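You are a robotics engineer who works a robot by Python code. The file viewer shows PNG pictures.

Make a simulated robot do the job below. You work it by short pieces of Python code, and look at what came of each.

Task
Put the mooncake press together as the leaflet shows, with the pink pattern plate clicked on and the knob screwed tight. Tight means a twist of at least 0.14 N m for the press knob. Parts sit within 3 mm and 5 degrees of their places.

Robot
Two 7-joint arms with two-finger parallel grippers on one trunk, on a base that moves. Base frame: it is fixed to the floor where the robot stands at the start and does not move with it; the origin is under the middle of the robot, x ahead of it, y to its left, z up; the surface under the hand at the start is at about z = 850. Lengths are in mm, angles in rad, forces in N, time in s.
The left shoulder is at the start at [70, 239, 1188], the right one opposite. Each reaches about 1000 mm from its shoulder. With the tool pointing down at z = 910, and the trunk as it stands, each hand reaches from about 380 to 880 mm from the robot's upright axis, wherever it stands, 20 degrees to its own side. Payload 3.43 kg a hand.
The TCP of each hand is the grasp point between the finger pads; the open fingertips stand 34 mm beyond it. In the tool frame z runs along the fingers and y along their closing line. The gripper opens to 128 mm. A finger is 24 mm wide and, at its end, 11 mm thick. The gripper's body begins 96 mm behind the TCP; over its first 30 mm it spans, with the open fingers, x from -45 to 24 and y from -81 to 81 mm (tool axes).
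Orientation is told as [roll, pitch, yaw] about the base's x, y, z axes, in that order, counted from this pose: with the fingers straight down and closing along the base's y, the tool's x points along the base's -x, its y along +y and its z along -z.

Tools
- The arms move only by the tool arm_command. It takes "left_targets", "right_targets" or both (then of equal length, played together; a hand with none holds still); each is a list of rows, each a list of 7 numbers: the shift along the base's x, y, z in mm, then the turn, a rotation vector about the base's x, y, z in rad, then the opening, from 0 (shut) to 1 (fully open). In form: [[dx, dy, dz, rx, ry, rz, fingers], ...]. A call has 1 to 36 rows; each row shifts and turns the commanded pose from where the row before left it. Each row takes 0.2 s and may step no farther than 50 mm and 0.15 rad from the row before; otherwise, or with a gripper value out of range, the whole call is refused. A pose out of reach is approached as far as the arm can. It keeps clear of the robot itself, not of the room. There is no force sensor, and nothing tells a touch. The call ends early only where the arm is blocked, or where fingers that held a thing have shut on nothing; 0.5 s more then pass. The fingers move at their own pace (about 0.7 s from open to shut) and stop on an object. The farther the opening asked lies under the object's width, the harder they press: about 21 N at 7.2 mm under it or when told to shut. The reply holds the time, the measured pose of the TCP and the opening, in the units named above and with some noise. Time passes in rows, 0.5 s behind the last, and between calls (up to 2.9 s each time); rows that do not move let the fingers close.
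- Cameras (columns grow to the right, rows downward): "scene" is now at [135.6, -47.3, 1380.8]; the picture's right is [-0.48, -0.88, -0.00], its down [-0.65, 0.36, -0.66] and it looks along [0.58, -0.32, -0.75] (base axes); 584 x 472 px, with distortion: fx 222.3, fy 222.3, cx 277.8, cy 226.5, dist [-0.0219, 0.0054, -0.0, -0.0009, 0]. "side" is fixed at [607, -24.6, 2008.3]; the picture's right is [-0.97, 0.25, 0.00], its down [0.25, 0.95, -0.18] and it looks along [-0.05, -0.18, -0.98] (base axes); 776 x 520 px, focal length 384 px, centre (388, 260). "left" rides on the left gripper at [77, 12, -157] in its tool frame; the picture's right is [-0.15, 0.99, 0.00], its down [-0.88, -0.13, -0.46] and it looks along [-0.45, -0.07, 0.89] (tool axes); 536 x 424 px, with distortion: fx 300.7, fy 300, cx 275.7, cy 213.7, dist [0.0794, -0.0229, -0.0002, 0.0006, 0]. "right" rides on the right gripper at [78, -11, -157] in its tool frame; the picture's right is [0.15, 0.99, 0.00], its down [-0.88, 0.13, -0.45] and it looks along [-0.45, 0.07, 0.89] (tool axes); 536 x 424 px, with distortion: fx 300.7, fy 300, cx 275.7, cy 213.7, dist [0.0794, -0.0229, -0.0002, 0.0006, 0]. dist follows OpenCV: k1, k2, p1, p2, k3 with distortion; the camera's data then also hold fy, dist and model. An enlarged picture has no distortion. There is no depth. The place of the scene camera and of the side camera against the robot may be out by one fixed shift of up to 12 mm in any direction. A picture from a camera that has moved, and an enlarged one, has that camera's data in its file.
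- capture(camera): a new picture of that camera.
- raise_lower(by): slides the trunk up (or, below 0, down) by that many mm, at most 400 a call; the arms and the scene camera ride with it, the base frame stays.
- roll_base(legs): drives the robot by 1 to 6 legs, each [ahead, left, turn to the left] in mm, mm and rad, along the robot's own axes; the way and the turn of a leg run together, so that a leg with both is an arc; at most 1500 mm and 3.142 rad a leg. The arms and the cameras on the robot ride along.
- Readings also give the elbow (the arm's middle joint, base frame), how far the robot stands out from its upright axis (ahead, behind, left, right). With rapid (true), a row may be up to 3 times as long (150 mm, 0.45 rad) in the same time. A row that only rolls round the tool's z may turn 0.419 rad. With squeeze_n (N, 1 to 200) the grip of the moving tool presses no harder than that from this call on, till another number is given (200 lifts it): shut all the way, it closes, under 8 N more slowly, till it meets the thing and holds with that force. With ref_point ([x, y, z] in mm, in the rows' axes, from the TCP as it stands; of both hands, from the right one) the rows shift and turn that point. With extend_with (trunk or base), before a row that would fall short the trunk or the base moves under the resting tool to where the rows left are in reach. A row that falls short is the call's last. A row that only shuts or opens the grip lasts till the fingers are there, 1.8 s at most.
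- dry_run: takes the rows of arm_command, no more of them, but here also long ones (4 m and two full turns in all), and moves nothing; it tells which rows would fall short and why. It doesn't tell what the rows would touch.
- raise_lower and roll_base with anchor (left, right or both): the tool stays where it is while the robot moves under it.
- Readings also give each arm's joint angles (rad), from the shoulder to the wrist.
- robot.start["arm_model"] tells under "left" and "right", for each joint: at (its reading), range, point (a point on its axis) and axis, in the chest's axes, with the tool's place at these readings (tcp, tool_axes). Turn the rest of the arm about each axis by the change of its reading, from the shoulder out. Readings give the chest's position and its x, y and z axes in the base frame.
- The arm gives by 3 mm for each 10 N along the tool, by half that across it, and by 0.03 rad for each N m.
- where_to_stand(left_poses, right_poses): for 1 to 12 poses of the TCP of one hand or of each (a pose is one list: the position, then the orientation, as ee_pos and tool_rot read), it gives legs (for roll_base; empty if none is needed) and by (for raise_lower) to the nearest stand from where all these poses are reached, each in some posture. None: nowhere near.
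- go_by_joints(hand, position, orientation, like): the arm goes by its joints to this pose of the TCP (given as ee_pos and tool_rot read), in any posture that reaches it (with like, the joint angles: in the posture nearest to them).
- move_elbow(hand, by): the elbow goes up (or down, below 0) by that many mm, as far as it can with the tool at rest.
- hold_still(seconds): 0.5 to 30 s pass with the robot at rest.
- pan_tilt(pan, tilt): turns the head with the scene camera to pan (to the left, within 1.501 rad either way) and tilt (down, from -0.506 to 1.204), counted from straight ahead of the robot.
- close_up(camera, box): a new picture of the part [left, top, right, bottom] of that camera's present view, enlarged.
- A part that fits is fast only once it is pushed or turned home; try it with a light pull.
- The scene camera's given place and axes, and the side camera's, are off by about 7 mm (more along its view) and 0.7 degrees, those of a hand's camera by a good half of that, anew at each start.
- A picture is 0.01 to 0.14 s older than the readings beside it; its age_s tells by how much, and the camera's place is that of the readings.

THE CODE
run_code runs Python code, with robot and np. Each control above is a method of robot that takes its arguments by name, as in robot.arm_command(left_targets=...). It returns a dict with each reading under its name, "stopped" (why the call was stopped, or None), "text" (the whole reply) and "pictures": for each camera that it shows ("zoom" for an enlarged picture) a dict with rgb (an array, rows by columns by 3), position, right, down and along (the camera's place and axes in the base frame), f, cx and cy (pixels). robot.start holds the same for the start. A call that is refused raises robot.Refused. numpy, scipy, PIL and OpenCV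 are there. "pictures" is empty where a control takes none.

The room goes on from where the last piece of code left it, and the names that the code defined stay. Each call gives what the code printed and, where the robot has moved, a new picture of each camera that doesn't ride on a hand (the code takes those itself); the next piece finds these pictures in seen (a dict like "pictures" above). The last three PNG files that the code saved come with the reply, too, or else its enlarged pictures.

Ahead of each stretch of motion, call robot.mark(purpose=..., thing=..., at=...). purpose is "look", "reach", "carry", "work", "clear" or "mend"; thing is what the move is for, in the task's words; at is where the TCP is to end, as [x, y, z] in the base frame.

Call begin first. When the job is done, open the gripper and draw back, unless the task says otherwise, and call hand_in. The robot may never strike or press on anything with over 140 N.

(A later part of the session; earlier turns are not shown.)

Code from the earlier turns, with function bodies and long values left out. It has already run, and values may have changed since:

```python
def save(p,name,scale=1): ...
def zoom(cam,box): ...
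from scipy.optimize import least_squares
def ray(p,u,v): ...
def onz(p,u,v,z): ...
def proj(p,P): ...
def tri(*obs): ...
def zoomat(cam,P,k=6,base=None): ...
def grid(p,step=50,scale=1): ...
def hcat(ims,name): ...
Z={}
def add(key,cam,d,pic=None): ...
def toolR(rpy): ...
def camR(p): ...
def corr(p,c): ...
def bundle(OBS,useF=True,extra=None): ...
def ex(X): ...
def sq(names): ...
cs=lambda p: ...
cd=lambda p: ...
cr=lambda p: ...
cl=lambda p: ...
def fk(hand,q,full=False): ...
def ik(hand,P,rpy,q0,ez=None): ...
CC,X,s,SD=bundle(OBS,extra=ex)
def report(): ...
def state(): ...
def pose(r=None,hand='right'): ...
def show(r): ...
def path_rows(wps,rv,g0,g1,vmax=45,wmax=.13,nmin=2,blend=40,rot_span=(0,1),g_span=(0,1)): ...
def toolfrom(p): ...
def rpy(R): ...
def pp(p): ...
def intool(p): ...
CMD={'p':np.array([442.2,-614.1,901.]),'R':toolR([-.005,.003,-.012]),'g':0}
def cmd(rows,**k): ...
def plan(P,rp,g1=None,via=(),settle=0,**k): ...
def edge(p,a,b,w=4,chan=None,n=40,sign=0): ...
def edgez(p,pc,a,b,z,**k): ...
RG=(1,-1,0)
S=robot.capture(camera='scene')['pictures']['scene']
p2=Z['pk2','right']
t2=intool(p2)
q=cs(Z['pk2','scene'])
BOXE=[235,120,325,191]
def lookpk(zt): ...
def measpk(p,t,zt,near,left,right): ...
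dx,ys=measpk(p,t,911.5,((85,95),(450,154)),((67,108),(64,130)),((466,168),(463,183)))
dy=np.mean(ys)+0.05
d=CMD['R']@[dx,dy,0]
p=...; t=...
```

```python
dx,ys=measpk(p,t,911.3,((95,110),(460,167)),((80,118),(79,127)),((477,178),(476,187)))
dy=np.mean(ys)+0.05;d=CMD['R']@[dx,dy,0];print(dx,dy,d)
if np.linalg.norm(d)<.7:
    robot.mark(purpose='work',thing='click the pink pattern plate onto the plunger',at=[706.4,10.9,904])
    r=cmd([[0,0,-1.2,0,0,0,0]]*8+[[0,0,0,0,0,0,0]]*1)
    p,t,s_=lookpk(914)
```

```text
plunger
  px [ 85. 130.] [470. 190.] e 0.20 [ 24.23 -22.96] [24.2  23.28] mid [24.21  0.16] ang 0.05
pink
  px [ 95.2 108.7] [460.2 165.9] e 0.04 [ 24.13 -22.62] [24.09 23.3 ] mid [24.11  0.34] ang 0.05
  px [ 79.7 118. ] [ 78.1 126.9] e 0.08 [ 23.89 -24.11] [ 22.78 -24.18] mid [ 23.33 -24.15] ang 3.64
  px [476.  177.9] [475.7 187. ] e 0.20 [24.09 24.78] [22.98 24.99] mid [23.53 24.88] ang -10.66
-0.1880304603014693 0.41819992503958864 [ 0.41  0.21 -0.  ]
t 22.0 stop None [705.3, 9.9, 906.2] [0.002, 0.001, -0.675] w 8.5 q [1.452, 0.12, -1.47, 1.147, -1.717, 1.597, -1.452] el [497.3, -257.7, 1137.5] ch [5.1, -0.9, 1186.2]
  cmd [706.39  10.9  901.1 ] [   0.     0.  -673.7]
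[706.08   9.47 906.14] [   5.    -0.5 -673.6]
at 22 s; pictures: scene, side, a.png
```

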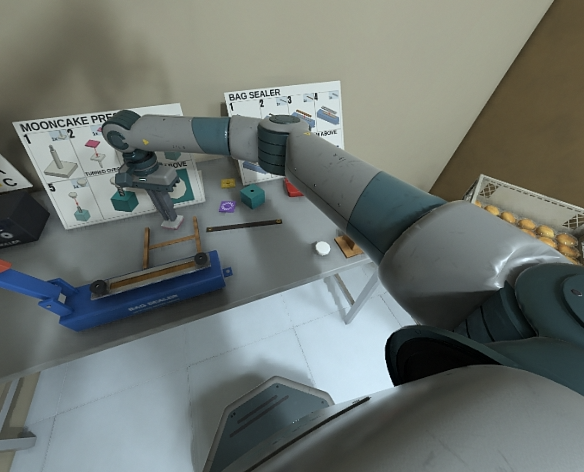

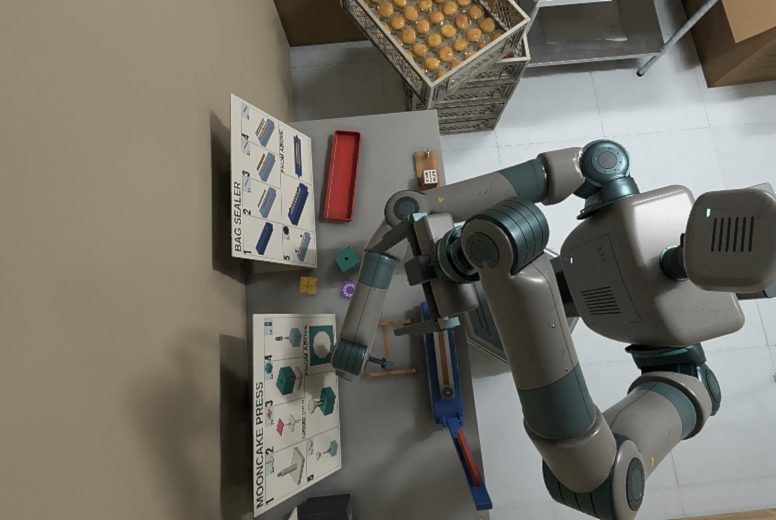

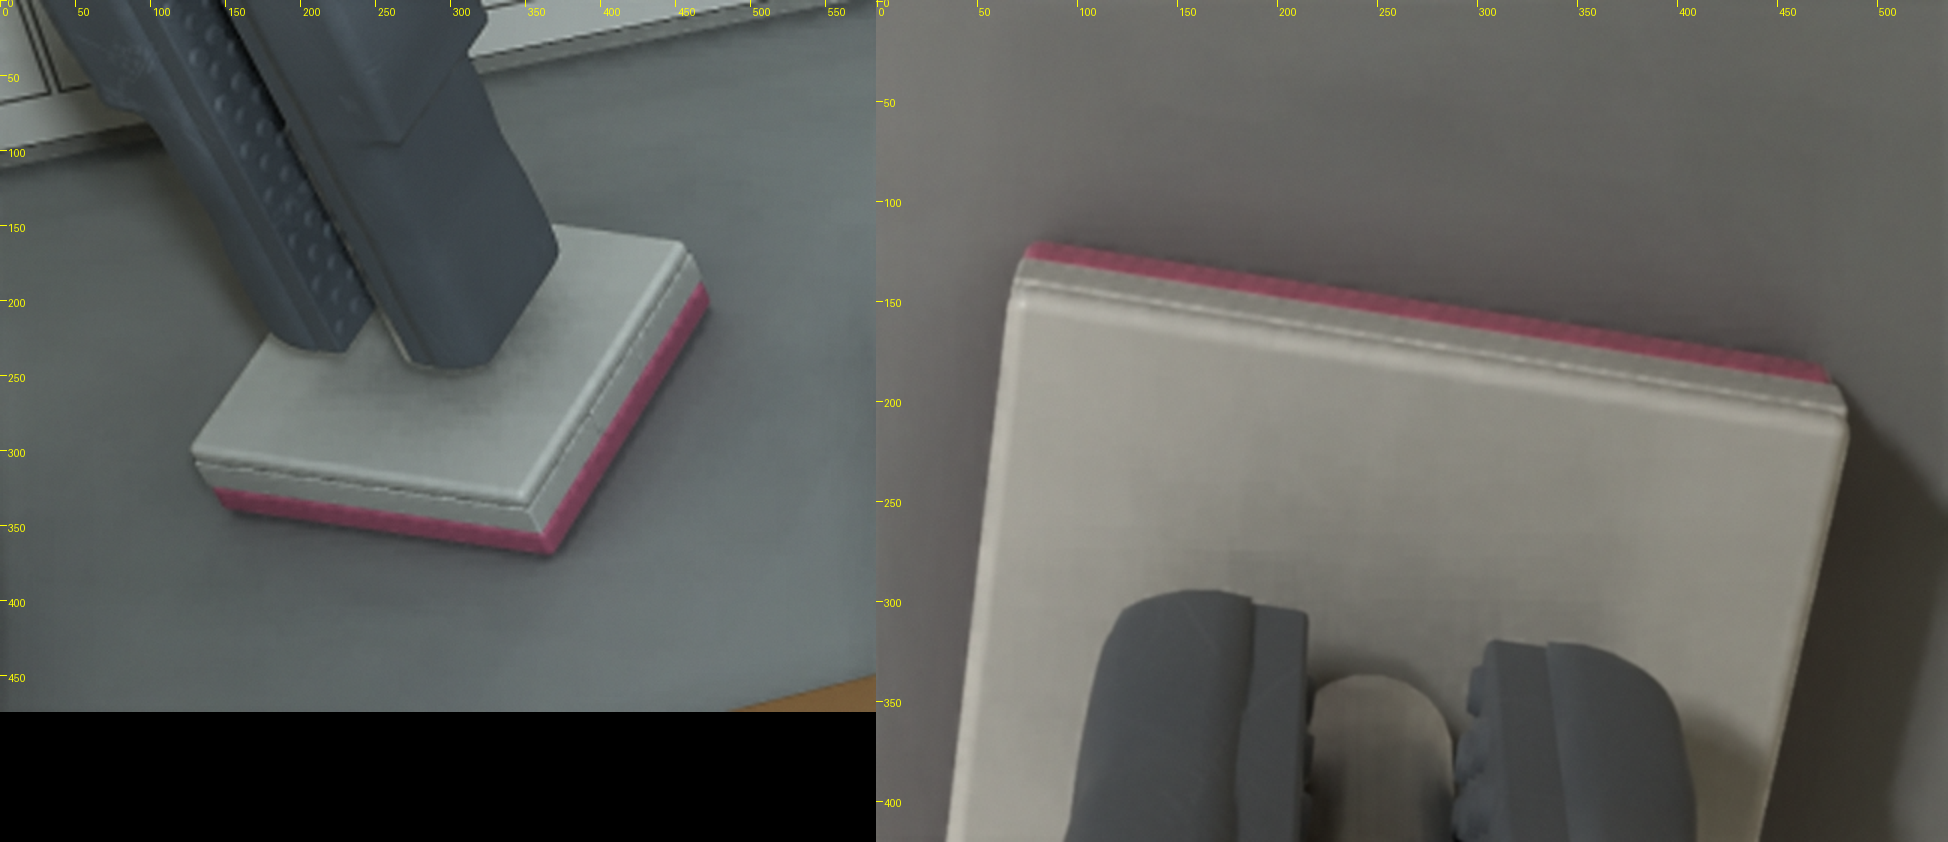

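```python
r=cmd([[0,0,-1.3,0,0,0,0]]*2+[[0,0,0,0,0,0,0]]*1)
pA=zoom('right',BOXE)
r=cmd(plan([706.4,10.9,922],CMD['R'],vmax=8))
p,t,s_=lookpk(925)
edgez(pA,intool(pA),(90,120),(460,178),57.5,chan=RG,w=4,sign=1);edgez(p,t,(90,120),(460,178),57.5,chan=RG,w=4,sign=1)
```

```text
t 22.7 stop None [705.5, 10.0, 906.1] [0.002, -0.001, -0.675] w 8.5 q [1.452, 0.119, -1.47, 1.141, -1.717, 1.597, -1.456] el [497.5, -257.3, 1139.5] ch [4.6, -1.1, 1186.1]
  cmd [706.39  10.9  898.5 ] [   0.     0.  -673.7]
t 24.2 stop None [707.1, 11.3, 921.9] [0.002, -0.001, -0.675] w 8.5 q [1.475, 0.12, -1.461, 1.148, -1.703, 1.616, -1.449] el [499.2, -260.0, 1147.0] ch [5.8, -1.5, 1186.8]
  cmd [706.4  10.9 922. ] [   0.     0.  -673.7]
[706.51  10.19 921.66] [   7.6   -0.4 -673.9]
  px [ 89.8 121.3] [459.8 179.4] e 0.03 [ 24.13 -22.76] [24.05 22.57] mid [24.09 -0.1 ] ang 0.10
  px [ 89.8 121.2] [459.8 179.3] e 0.06 [ 24.13 -22.76] [24.06 22.57] mid [24.1 -0.1] ang 0.09
at 24 s; pictures: scene, side, a.png
```

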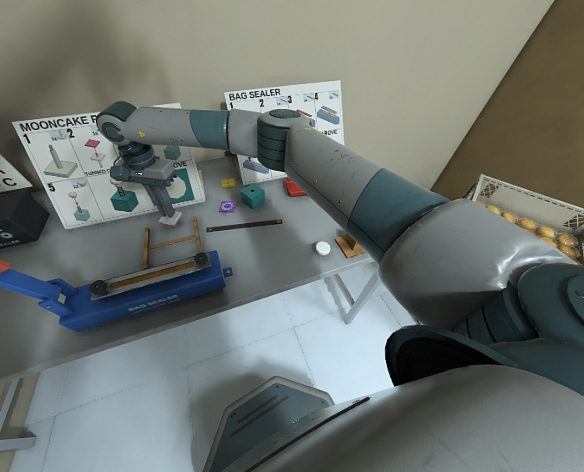

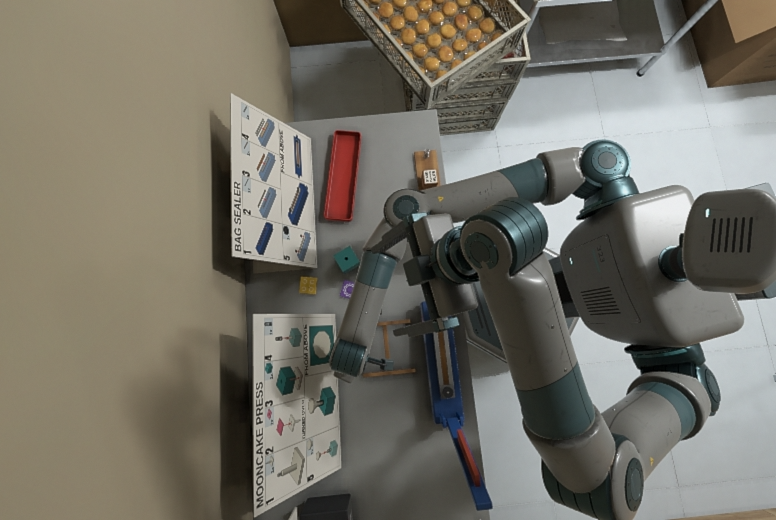

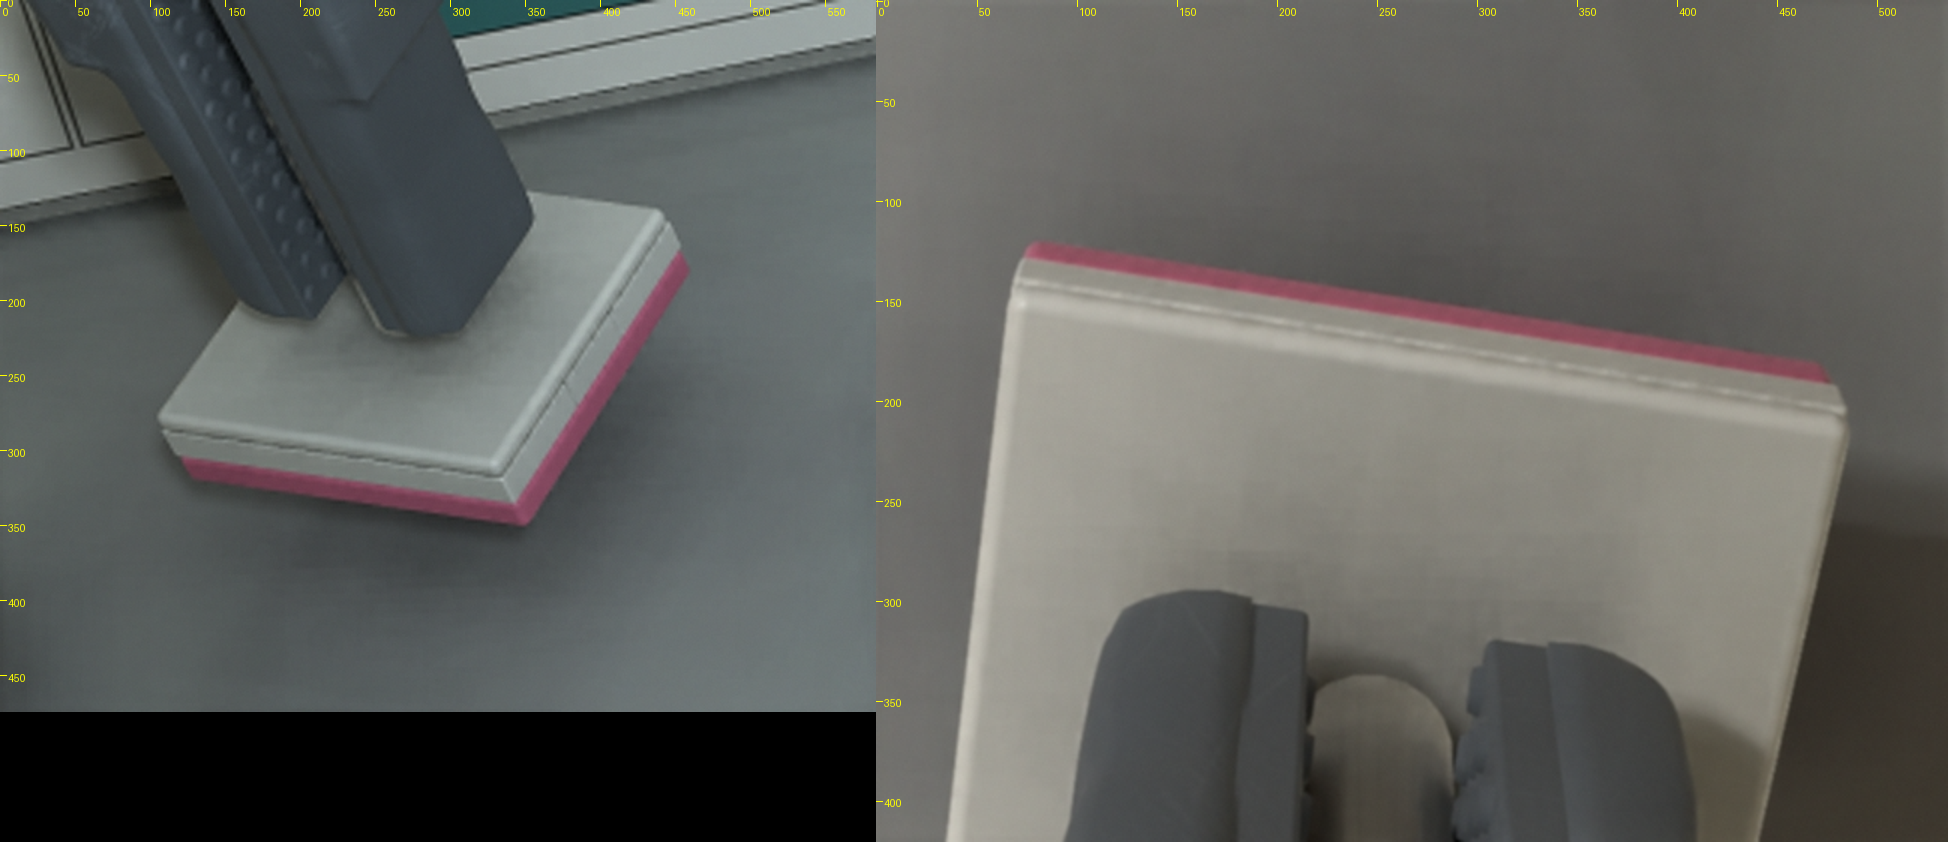

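```python
def dry(rows): 
    t=robot.dry_run(right_targets=[[float(x) for x in w] for w in rows])['text'];print(len(rows),t);return t.startswith('every')
YS=np.radians(-9.4)
rows=plan([372.3,-426.6,992],[0,0,YS],via=[[700,3,1000],[390,-403,1000]],vmax=46,blend=50,rot_span=(.1,.95),settle=3)
if dry(rows):
    robot.mark(purpose='carry',thing='plunger with the pink pattern plate to the stand',at=[372.3,-426.6,957])
    r=cmd(rows)
    p=Z['st2','right']=zoom('right',[225,105,335,192]);print(*pp(p));t=intool(p)
    S=robot.capture(camera='scene')['pictures']['scene']
    s_=zoomat('scene',[372,-427,915],k=10,base=cs(S))
    hcat([grid(s_,scale=1.5),grid(p,scale=2)],'a.png')
    R5=robot.capture(camera='right')['pictures']['right']
    Z['kn2','right']=zoomat('right',[396,-329,868],k=5,base=cr(R5));Z['sp2','right']=zoomat('right',[358,-510,875],k=6,base=cr(R5))
    hcat([grid(R5),grid(Z['kn2','right']),grid(Z['sp2','right'])],'b.png')
```

```text
23 every row is in reach
t 29.6 stop None [370.4, -426.9, 991.2] [-0.002, 0.001, -0.167] w 8.5 q [1.386, 1.496, -1.229, 2.389, -1.466, 1.691, -2.077] el [133.9, -662.1, 1188.8] ch [3.5, -2.2, 1188.0]
  cmd [ 372.3 -426.6  992. ] [   0.     0.  -164.1]
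[ 370.14 -426.44  992.26] [   2.8    2.7 -167.9]
at 30 s; pictures: scene, side, a.png, b.png
```

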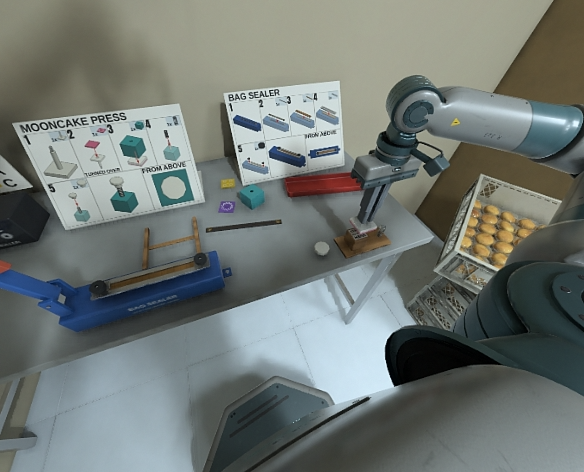

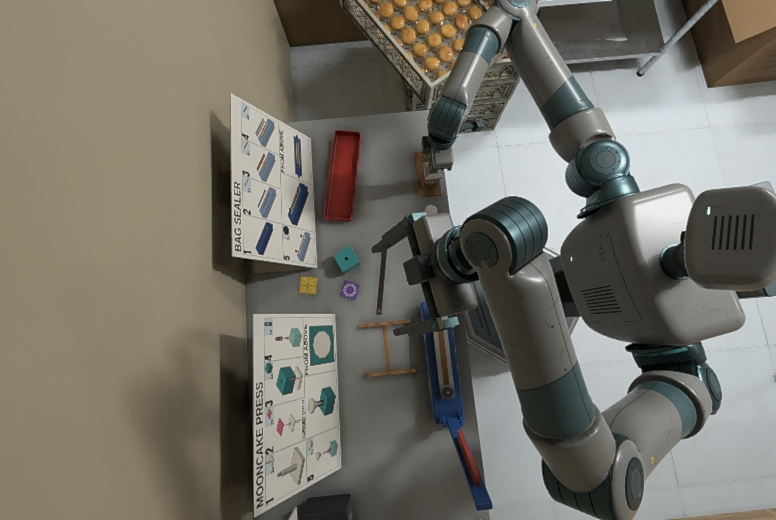

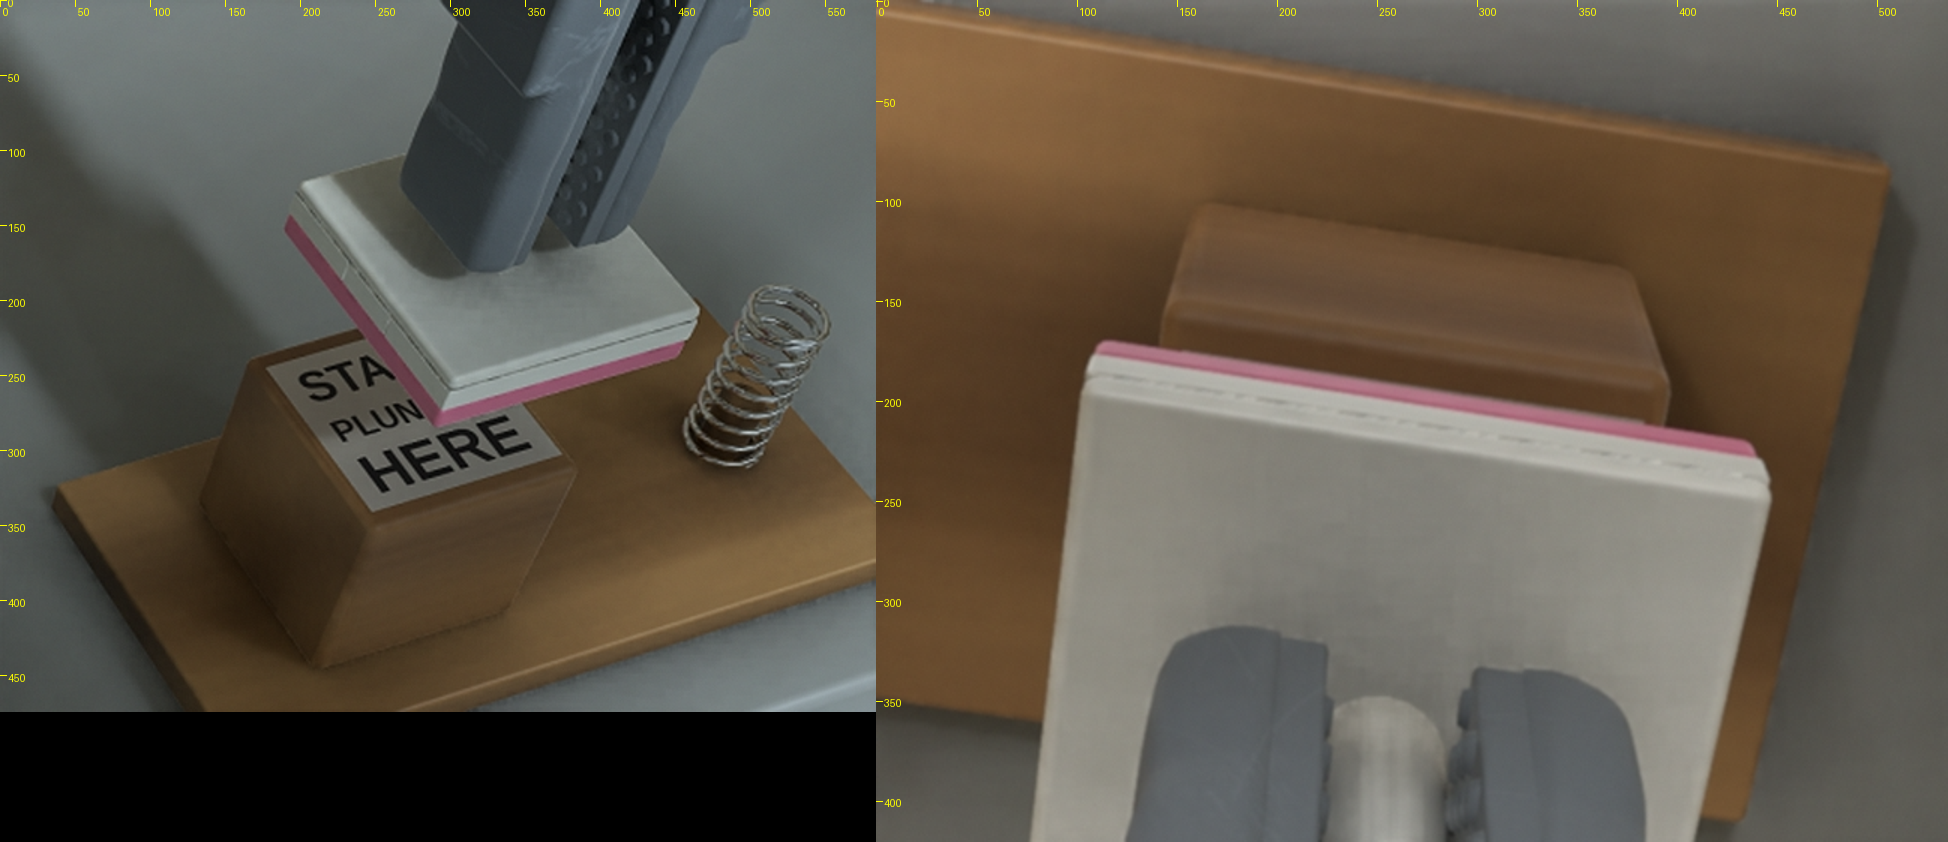

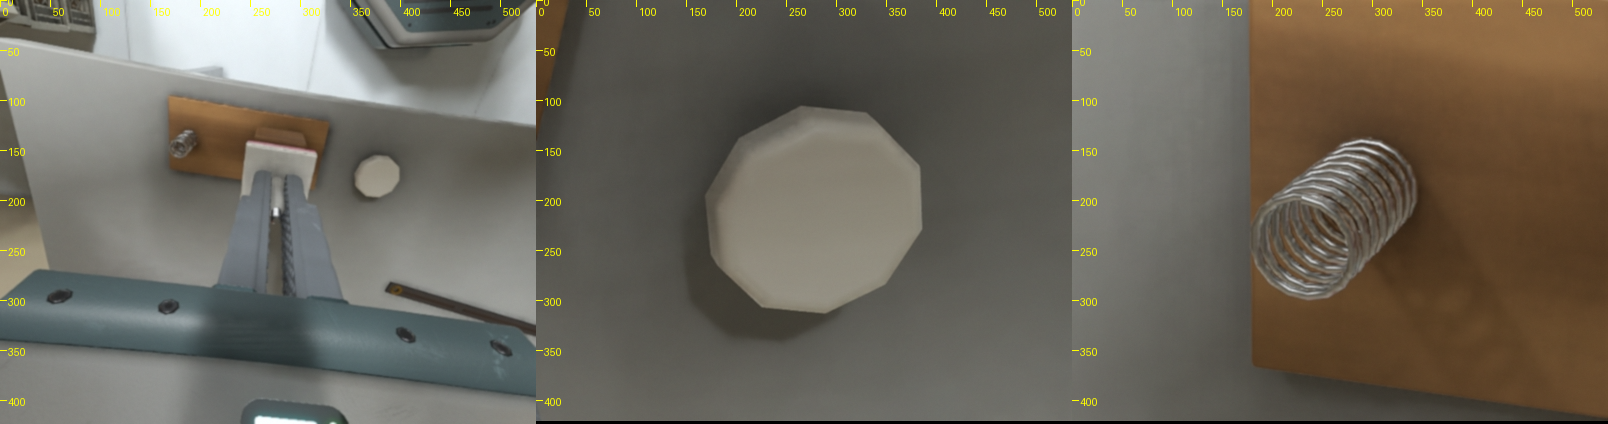

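```python
zz=991.7-899.4
for uv in ((150,173.5),(383,210),(141,168),(395,205),(150,153),(388,190)): print(onz(t,*uv,zz),onz(cr(p),*uv,899.4))
edgez(p,t,(175,102),(365,132),991.7-853.5,w=4)
edgez(p,t,(20,8),(490,82),991.7-853.5,w=4)
q=cs(s_)
for uv in ((177.5,244.5),(248,341),(375,302.5)): print(onz(q,*uv,899.4))
print(X['sTL'],X['sBL'],X['sBR'])
P=np.array([onz(q,*uv,934) for uv in ((189,154),(291,286),(454,238))]);print(P,(P[0]+P[2])/2)
```

```text
[ 15.64 -19.81  92.3 ] [ 351.34 -443.1   899.4 ]
[15.59 20.64 92.3 ] [ 358.2  -403.13  899.4 ]
[ 16.33 -21.43  92.3 ] [ 350.38 -444.59  899.4 ]
[16.76 22.51 92.3 ] [ 357.35 -401.09  899.4 ]
[ 19.09 -20.24  92.3 ] [ 347.87 -442.95  899.4 ]
[19.12 20.81 92.3 ] [ 354.73 -402.37  899.4 ]
  px [174.9 102.3] [365.  131.9] e 0.07 [ 18.83 -18.16] [18.95 19.98] mid [18.89  0.91] ang -0.18
  px [19.6 10.3] [489.5  85. ] e 0.06 [ 31.39 -49.9 ] [31.64 42.37] mid [31.51 -3.76] ang -0.15
[ 393.39 -410.14  899.4 ]
[ 357.92 -404.15  899.4 ]
[ 351.38 -443.54  899.4 ]
[ 393.32 -409.84  899.41] [ 357.81 -404.07  899.38] [ 351.17 -443.31  899.39]
[[ 397.75 -407.24  934.  ]
 [ 350.01 -399.51  934.  ]
 [ 341.86 -447.58  934.  ]] [ 369.81 -427.41  934.  ]
at 30 s; pictures: none, as the robot has not moved
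```

```python
rows=plan([372.6,-426.5,961],[0,0,YS+.002],vmax=12,settle=1)+[[0,0,-1.25,0,0,0,0]]*4
r=cmd(rows)
p=zoom('right',[225,105,335,192]);print(*pp(p));t=intool(p)
S=robot.capture(camera='scene')['pictures']['scene']
s_=zoomat('scene',[372,-427,900],k=10,base=cs(S))
hcat([grid(s_,scale=1.5),grid(p,scale=2)],'a.png')
```

```text
t 31.5 stop None [371.4, -425.6, 958.1] [0.0, 0.001, -0.167] w 8.5 q [1.312, 1.499, -1.271, 2.393, -1.553, 1.614, -2.084] el [131.3, -665.2, 1182.7] ch [3.3, -2.0, 1188.1]
  cmd [ 372.6 -426.5  956. ] [   0.     0.  -162.1]
[ 372.72 -426.    957.7 ] [   3.8    2.4 -168.1]
at 32 s; pictures: scene, side, a.png
```

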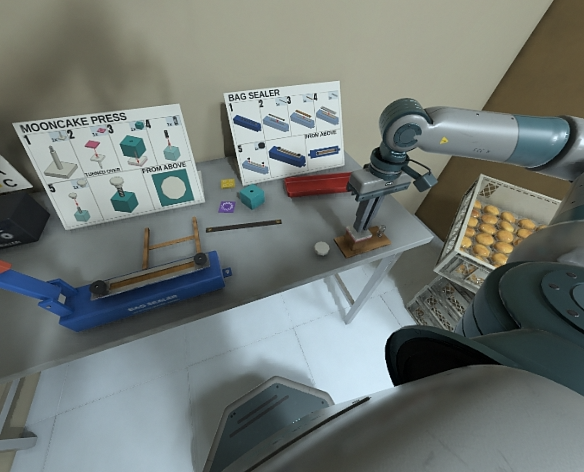

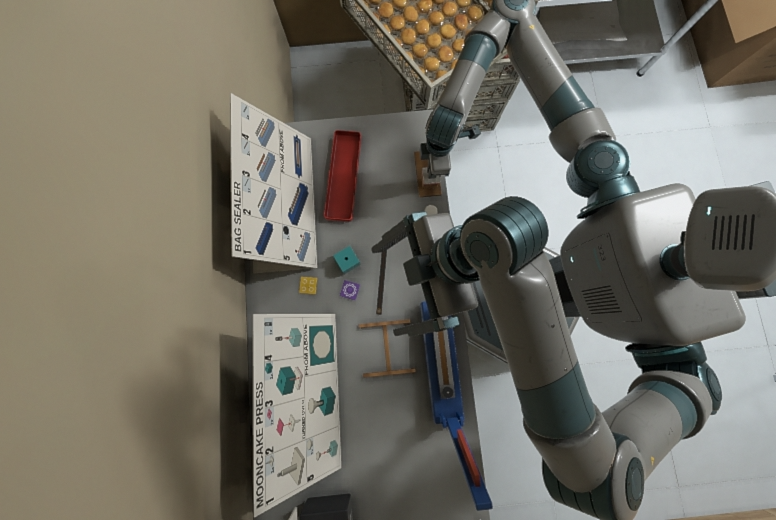

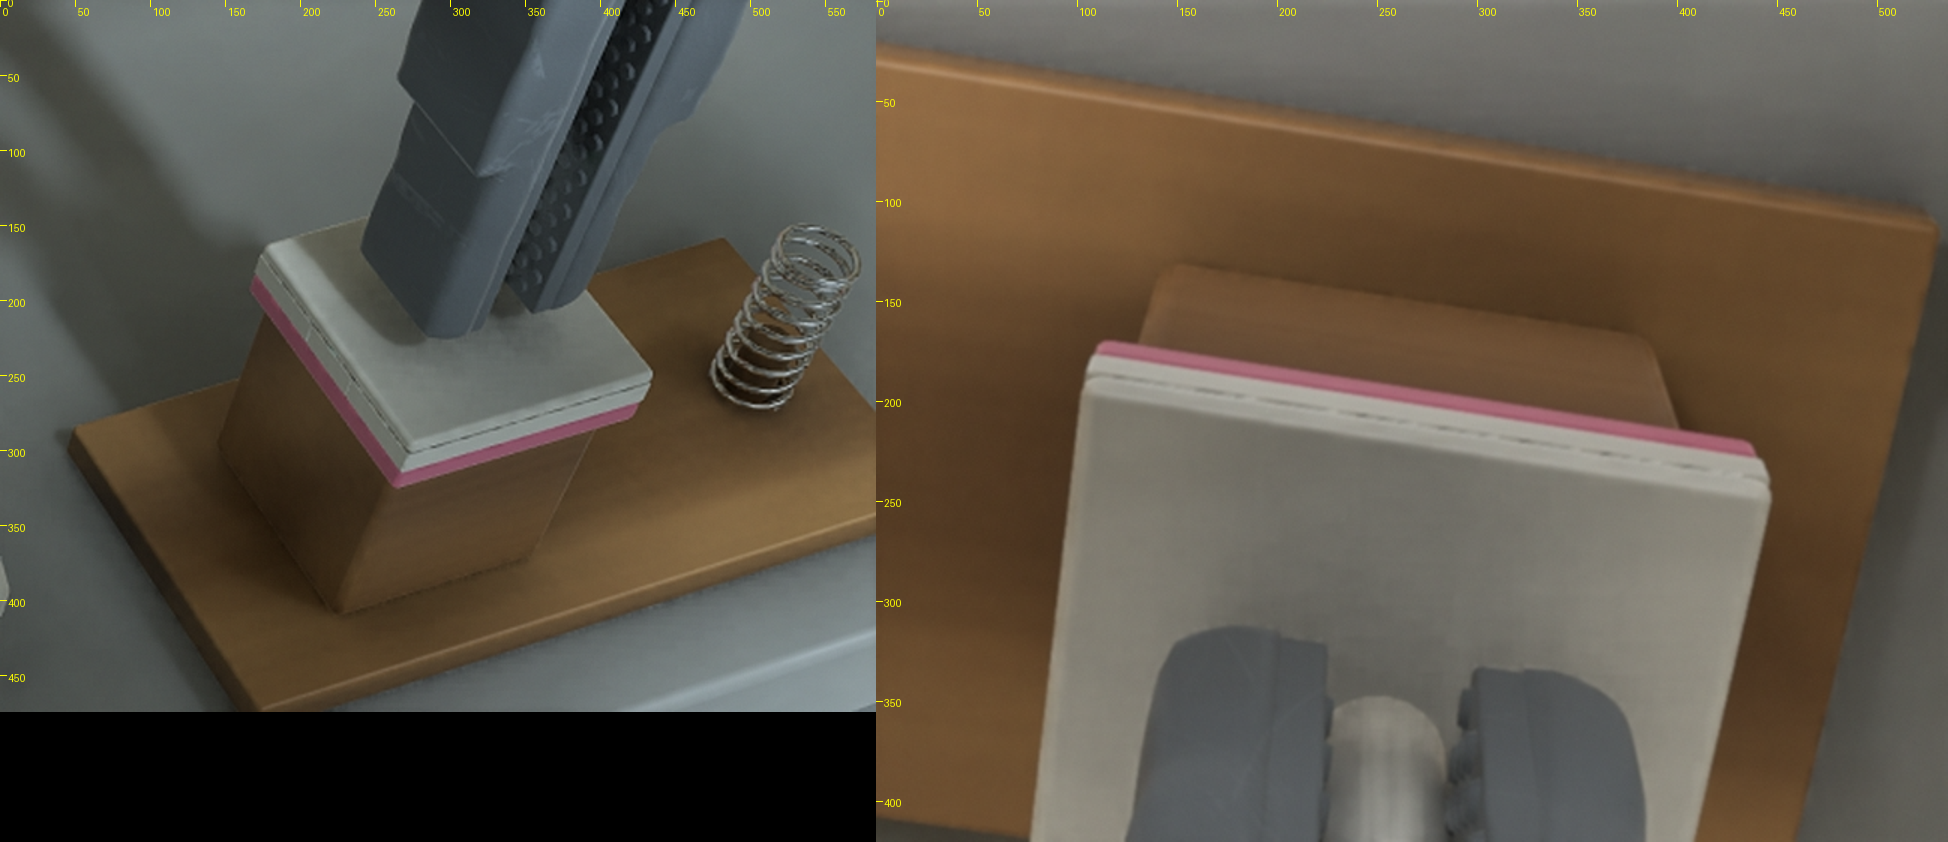

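```python
edgez(p,t,(155,131),(378,166),957.9-853.5,w=4);print(onz(t,143,131,104.4),onz(t,386,168,104.4))
robot.mark(purpose='clear',thing='plunger',at=[372.6,-426.5,1020])
r=cmd([[0,0,1.5,0,0,0,0],[0,0,0,0,0,0,.35]])
p=Z['pl5','right']=zoom('right',[205,125,345,236]);print(*pp(p));t=intool(p)
grid(p,scale=2).save('a.png')
YH=np.radians(16.07)
rows=plan([677.6,-249.7,950],[0,0,YH],g1=.68,via=[[373,-426.5,1030],[660,-260,1000]],vmax=46,blend=35,rot_span=(.2,.95),g_span=(0,.3),settle=2)
if dry(rows):
    robot.mark(purpose='reach',thing='housing of the press',at=[677.6,-249.7,903])
    r=cmd(rows)
    p=Z['h2','right']=zoom('right',[200,110,360,237]);print(*pp(p));t=intool(p)
    S=robot.capture(camera='scene')['pictures']['scene']
    s_=Z['pl5','scene']=zoomat('scene',[372,-427,920],k=9,base=cs(S))
    hcat([grid(s_,scale=1.5),grid(p,scale=2)],'b.png')
```

```text
px [154.8 132.2] [377.9 166.7] e 0.07 [ 19.97 -20.26] [20.07 19.78] mid [20.02 -0.24] ang -0.14
[ 19.86 -22.34 104.4 ] [ 20.07  21.26 104.4 ]
t 32.2 stop None [372.3, -427.4, 957.7] [-0.001, 0.002, -0.159] w 44.8 q [1.312, 1.501, -1.271, 2.391, -1.552, 1.614, -2.094] el [131.3, -665.2, 1182.7] ch [3.6, -2.3, 1187.9]
  cmd [ 372.6 -426.5  957.5] [   0.     0.  -162.1]
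[ 370.24 -427.33  956.76] [   4.6    4.4 -159.1]
17 every row is in reach
t 35.7 stop None [679.4, -251.4, 949.7] [0.003, 0.001, 0.281] w 86.7 q [1.442, 0.66, -1.346, 1.515, -1.682, 1.707, -2.587] el [426.6, -474.9, 1144.8] ch [6.2, -1.0, 1186.4]
  cmd [ 677.6 -249.7  950. ] [  0.    0.  280.5]
[ 678.72 -251.8   949.28] [  6.6   1.8 280.3]
at 36 s; pictures: scene, side, a.png, b.png
```

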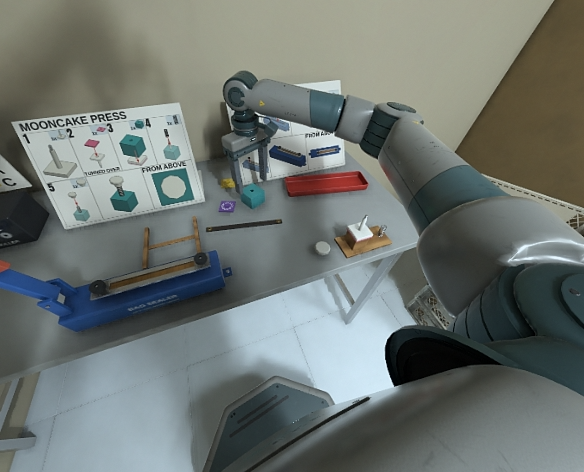

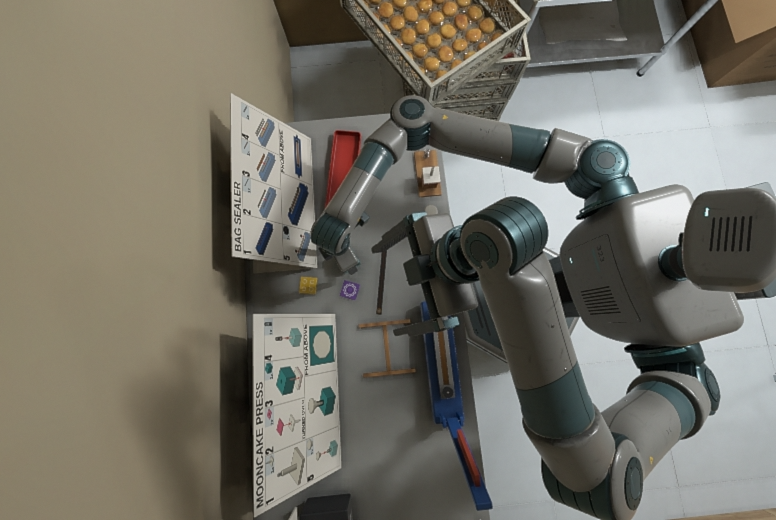

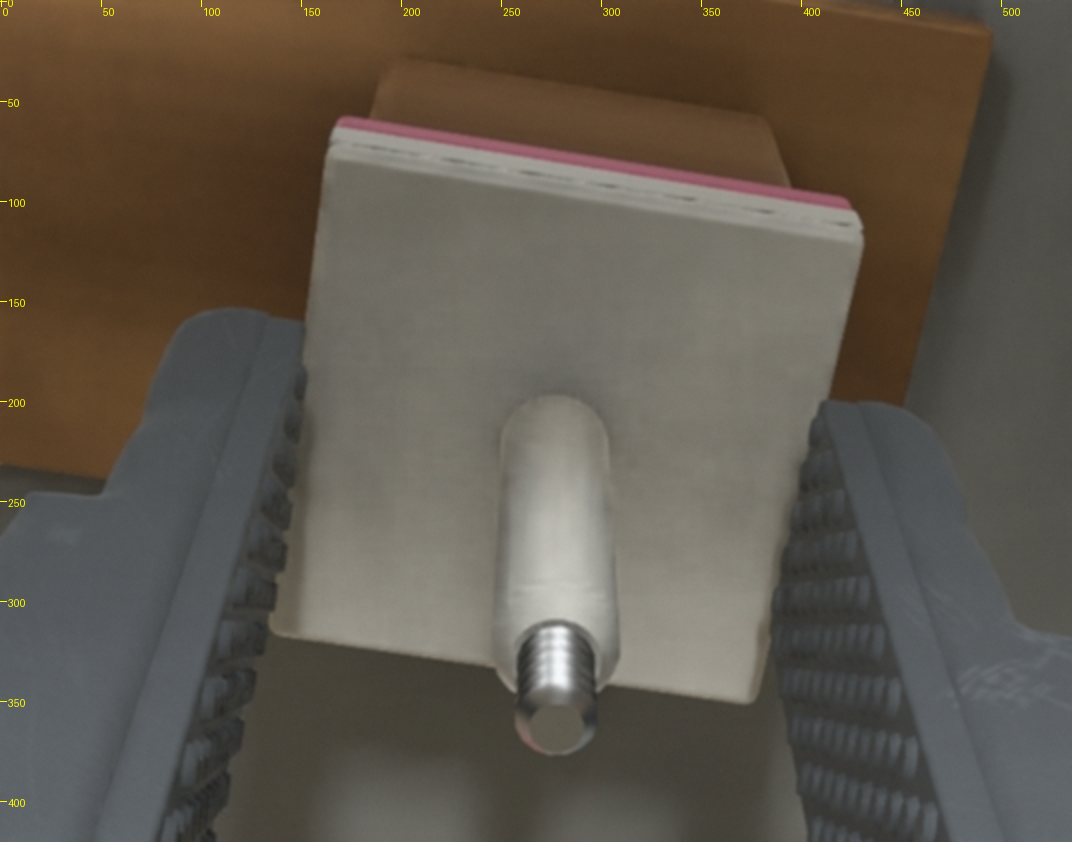

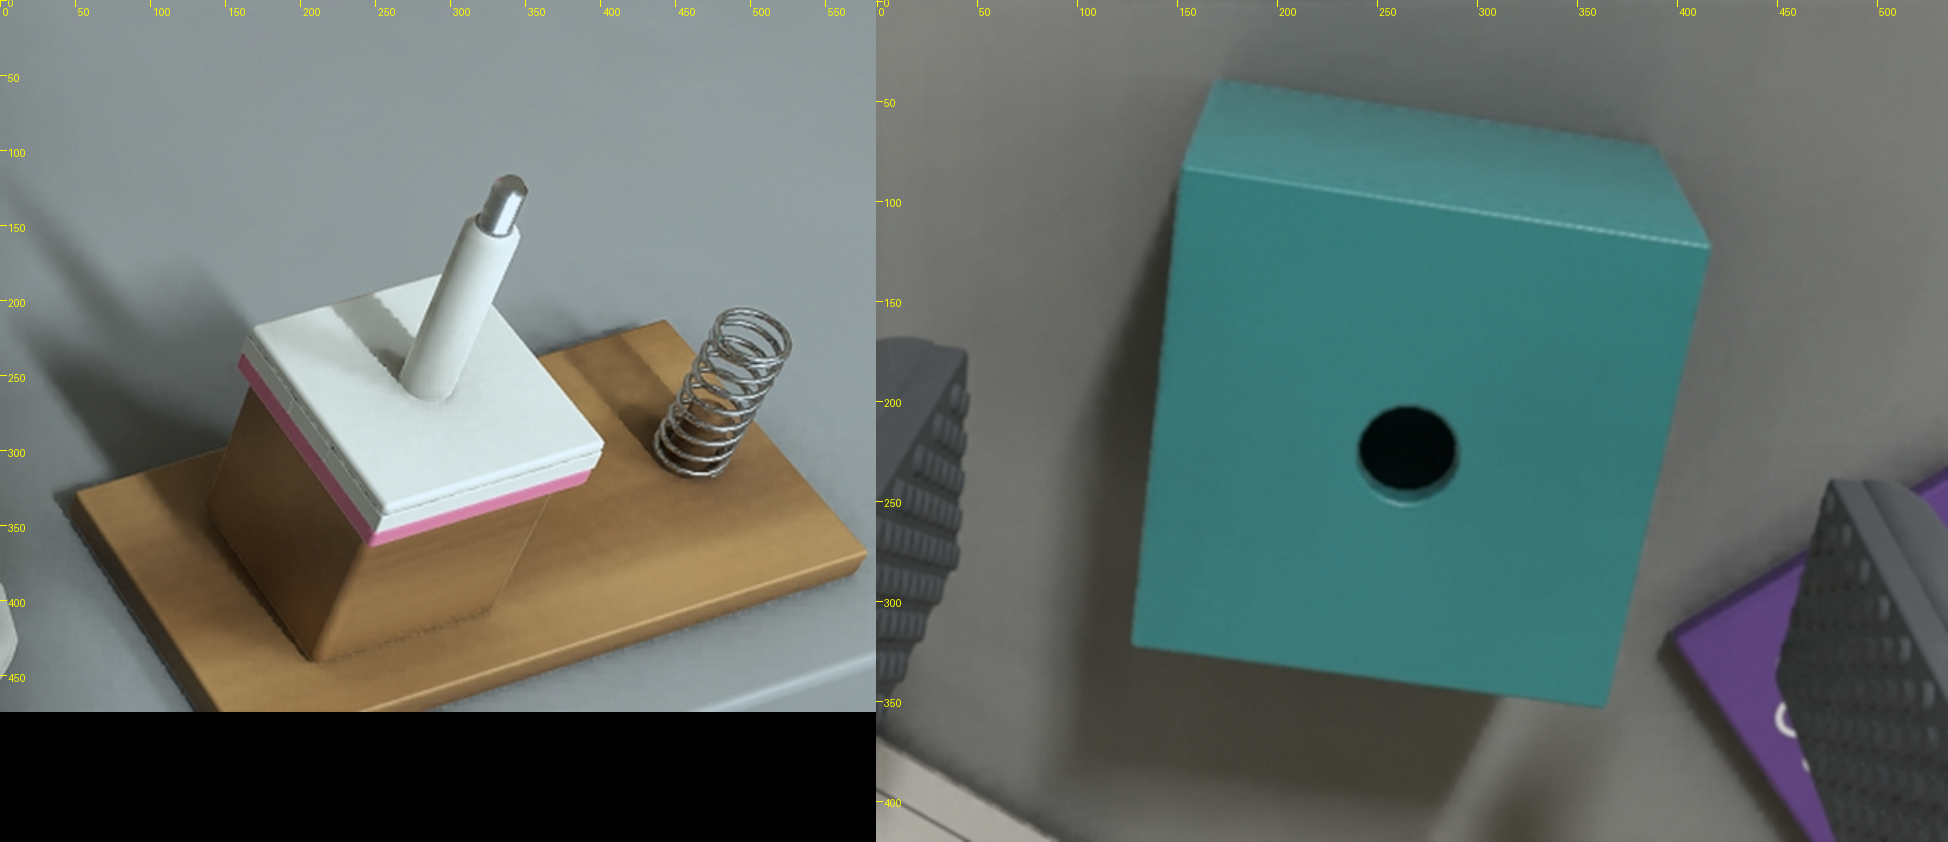

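```python
zz=949.5-894.4
cn=[(152.5,83),(417,122),(364.5,353.5),(127.5,322)]
P=np.array([onz(t,*uv,zz) for uv in cn]);e=np.roll(P,-1,0)-P;print(P,P.mean(0),np.linalg.norm(e,axis=1),(np.degrees(np.arctan2(e[:,1],e[:,0]))+45)%90-45)
print('hole',onz(t,266,227.5,zz),onz(t,240,227,zz),onz(t,292,228,zz));print('bottom',onz(t,170,39,zz+47.4),onz(t,390,72.5,zz+47.4))
Pm=np.array([679.05,-251.6,949.5]);Rm=toolR([.004,.001,.2805]);HC=Pm+Rm@P.mean(0);print(HC)
t5=intool(Z['pl5','right'])
P=np.array([onz(t5,*uv,46.7) for uv in ((163,77),(431.5,119),(376.5,351.5),(134,317))]);print(P,P.mean(0),onz(t5,277.5,363,-9.1))
if np.linalg.norm(HC[:2]-[677.6,-249.7])<3:
    r=cmd(plan([HC[0],HC[1],903],[0,0,YH],g1=.58,vmax=16,settle=2)+[[0,0,0,0,0,0,0]])
    p=Z['h3','right']=zoom('right',[185,120,365,262]);print(*pp(p));t=intool(p)
    grid(p,scale=2).save('a.png')
```

```text
[[ 27.83 -26.4   55.1 ]
 [ 28.33  30.51  55.1 ]
 [-28.38  30.79  55.1 ]
 [-28.84 -26.21  55.1 ]] [-0.27  2.18 55.1 ] [56.92 56.71 57.   56.67] [-0.5  -0.28 -0.46 -0.2 ]
hole [-0.37  2.36 55.1 ] [-1.16 -3.45 55.1 ] [ 0.42  8.17 55.1 ]
bottom [ 28.22 -26.49 102.5 ] [ 28.61  30.18 102.5 ]
[ 678.59 -249.24  894.41]
[[ 23.25 -23.64  46.7 ]
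 [ 23.14  25.78  46.7 ]
 [-25.69  25.24  46.7 ]
 [-25.57 -24.01  46.7 ]] [-1.22  0.84 46.7 ] [-1.46  1.07 -9.1 ]
t 38.3 stop None [678.7, -249.0, 901.5] [0.005, -0.001, 0.281] w 56.1 q [1.375, 0.658, -1.368, 1.511, -1.73, 1.639, -2.59] el [425.2, -475.5, 1123.2] ch [6.3, -1.1, 1186.4]
  cmd [ 678.59 -249.24  903.  ] [  0.    0.  280.5]
[ 677.83 -250.52  901.15] [  8.9   1.3 279.1]
at 38 s; pictures: scene, side, a.png
```

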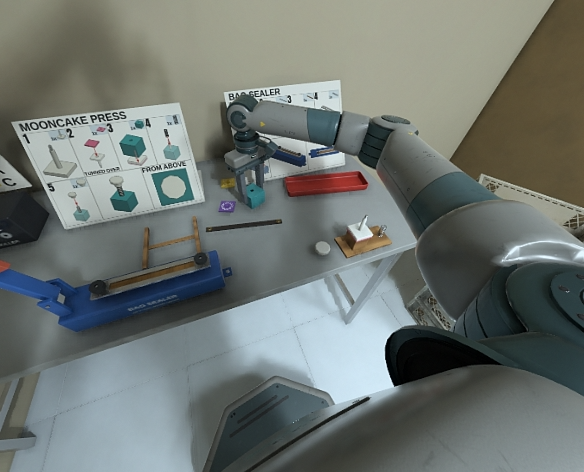

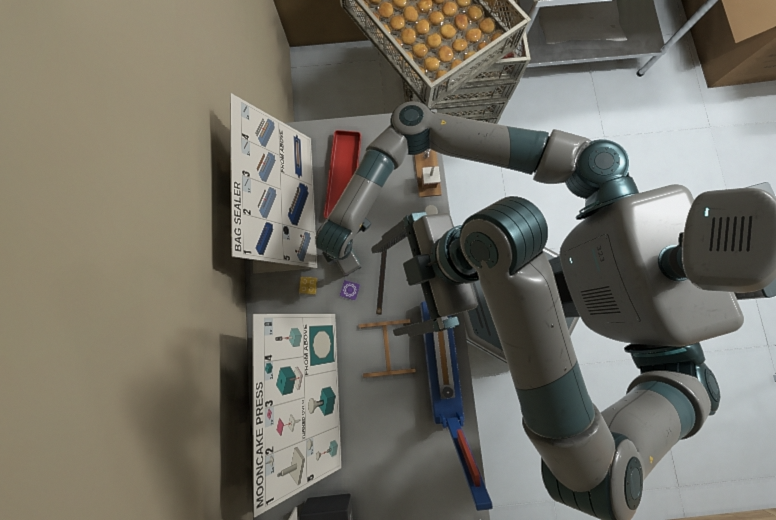

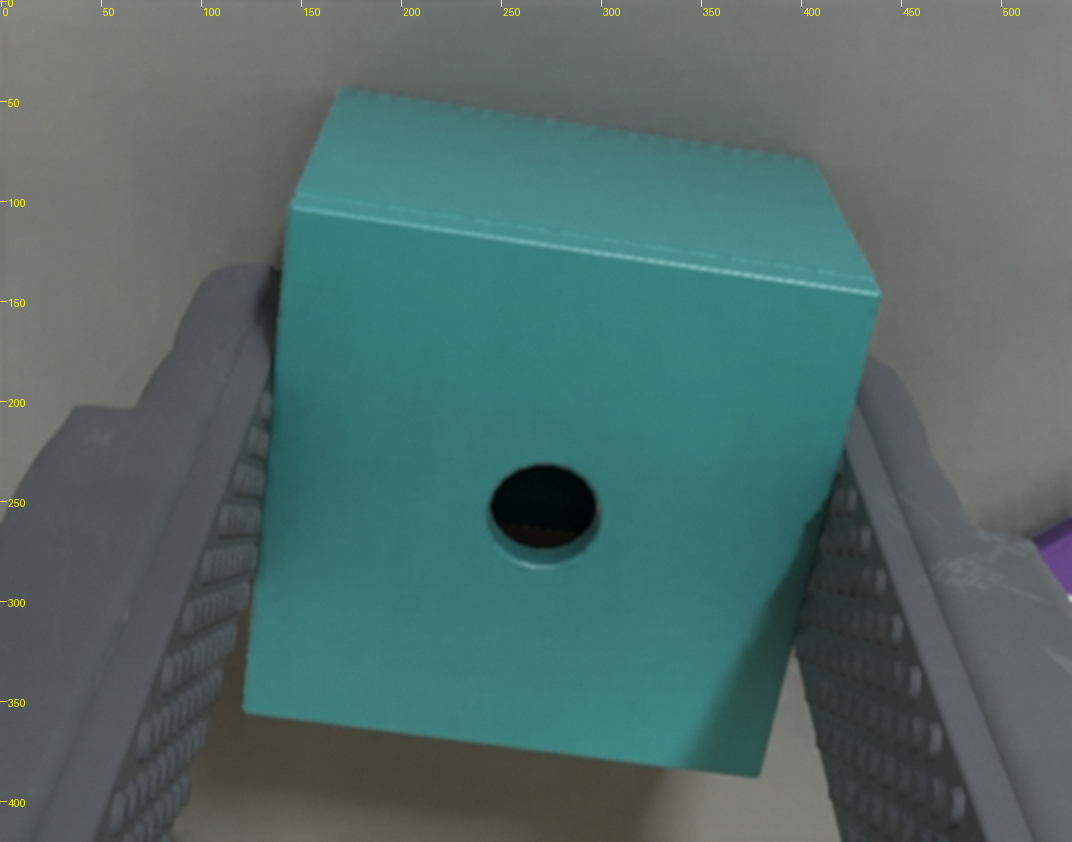

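```python
def sqfit(t,cn,side):
    def f(z): 
        P=np.array([onz(t,*uv,z) for uv in cn]);return P,np.linalg.norm(np.roll(P,-1,0)-P,axis=1)
    z=least_squares(lambda x:f(x[0])[1]-side,[20.]).x[0];P,l=f(z);e=np.roll(P,-1,0)-P
    print('z',round(z,2),P.mean(0),l,(np.degrees(np.arctan2(e[:,1],e[:,0]))+45)%90-45);return P.mean(0)
HT=sqfit(t,[(144,103),(439.5,146.5),(379,388.5),(121,355)],56.8)
print('hole',onz(t,271.5,257,HT[2]),'bottom',onz(t,170,43.5,HT[2]+47.4),onz(t,406,79,HT[2]+47.4))
rows=plan([372.6,-426.7,1033],[0,0,YS+.002],via=[[676,-251,1040],[400,-411,1048]],vmax=42,blend=70,rot_span=(.15,.95),settle=4)
if dry(rows):
    robot.mark(purpose='carry',thing='housing over the plunger',at=[372.6,-426.7,921])
    r=cmd(rows)
    BOXG=[185,100,365,242]
    p=Z['h4','right']=zoom('right',BOXG);print(*pp(p));t=intool(p)
    S=robot.capture(camera='scene')['pictures']['scene']
    s_=Z['h4','scene']=zoomat('scene',[372,-427,960],k=7,base=cs(S))
    hcat([grid(s_,scale=1.5),grid(p,scale=2)],'a.png')
```

```text
z 6.94 [-0.69  0.    6.94] [56.99 56.6  57.07 56.53] [-0.26 -0.16 -0.19 -0.08]
hole [-0.65  0.14  6.94] bottom [ 28.03 -28.63  54.34] [28.36 28.05 54.34]
21 every row is in reach
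t 42.6 stop None [371.8, -426.9, 1033.5] [0.004, 0.0, -0.162] w 56.1 q [1.566, 1.477, -1.265, 2.36, -1.354, 1.78, -2.075] el [142.0, -661.9, 1191.3] ch [4.7, -2.6, 1185.7]
  cmd [ 372.6 -426.7 1033. ] [   0.     0.  -162.1]
[ 373.54 -427.53 1032.81] [   5.3    2.6 -162.5]
at 43 s; pictures: scene, side, a.png
```

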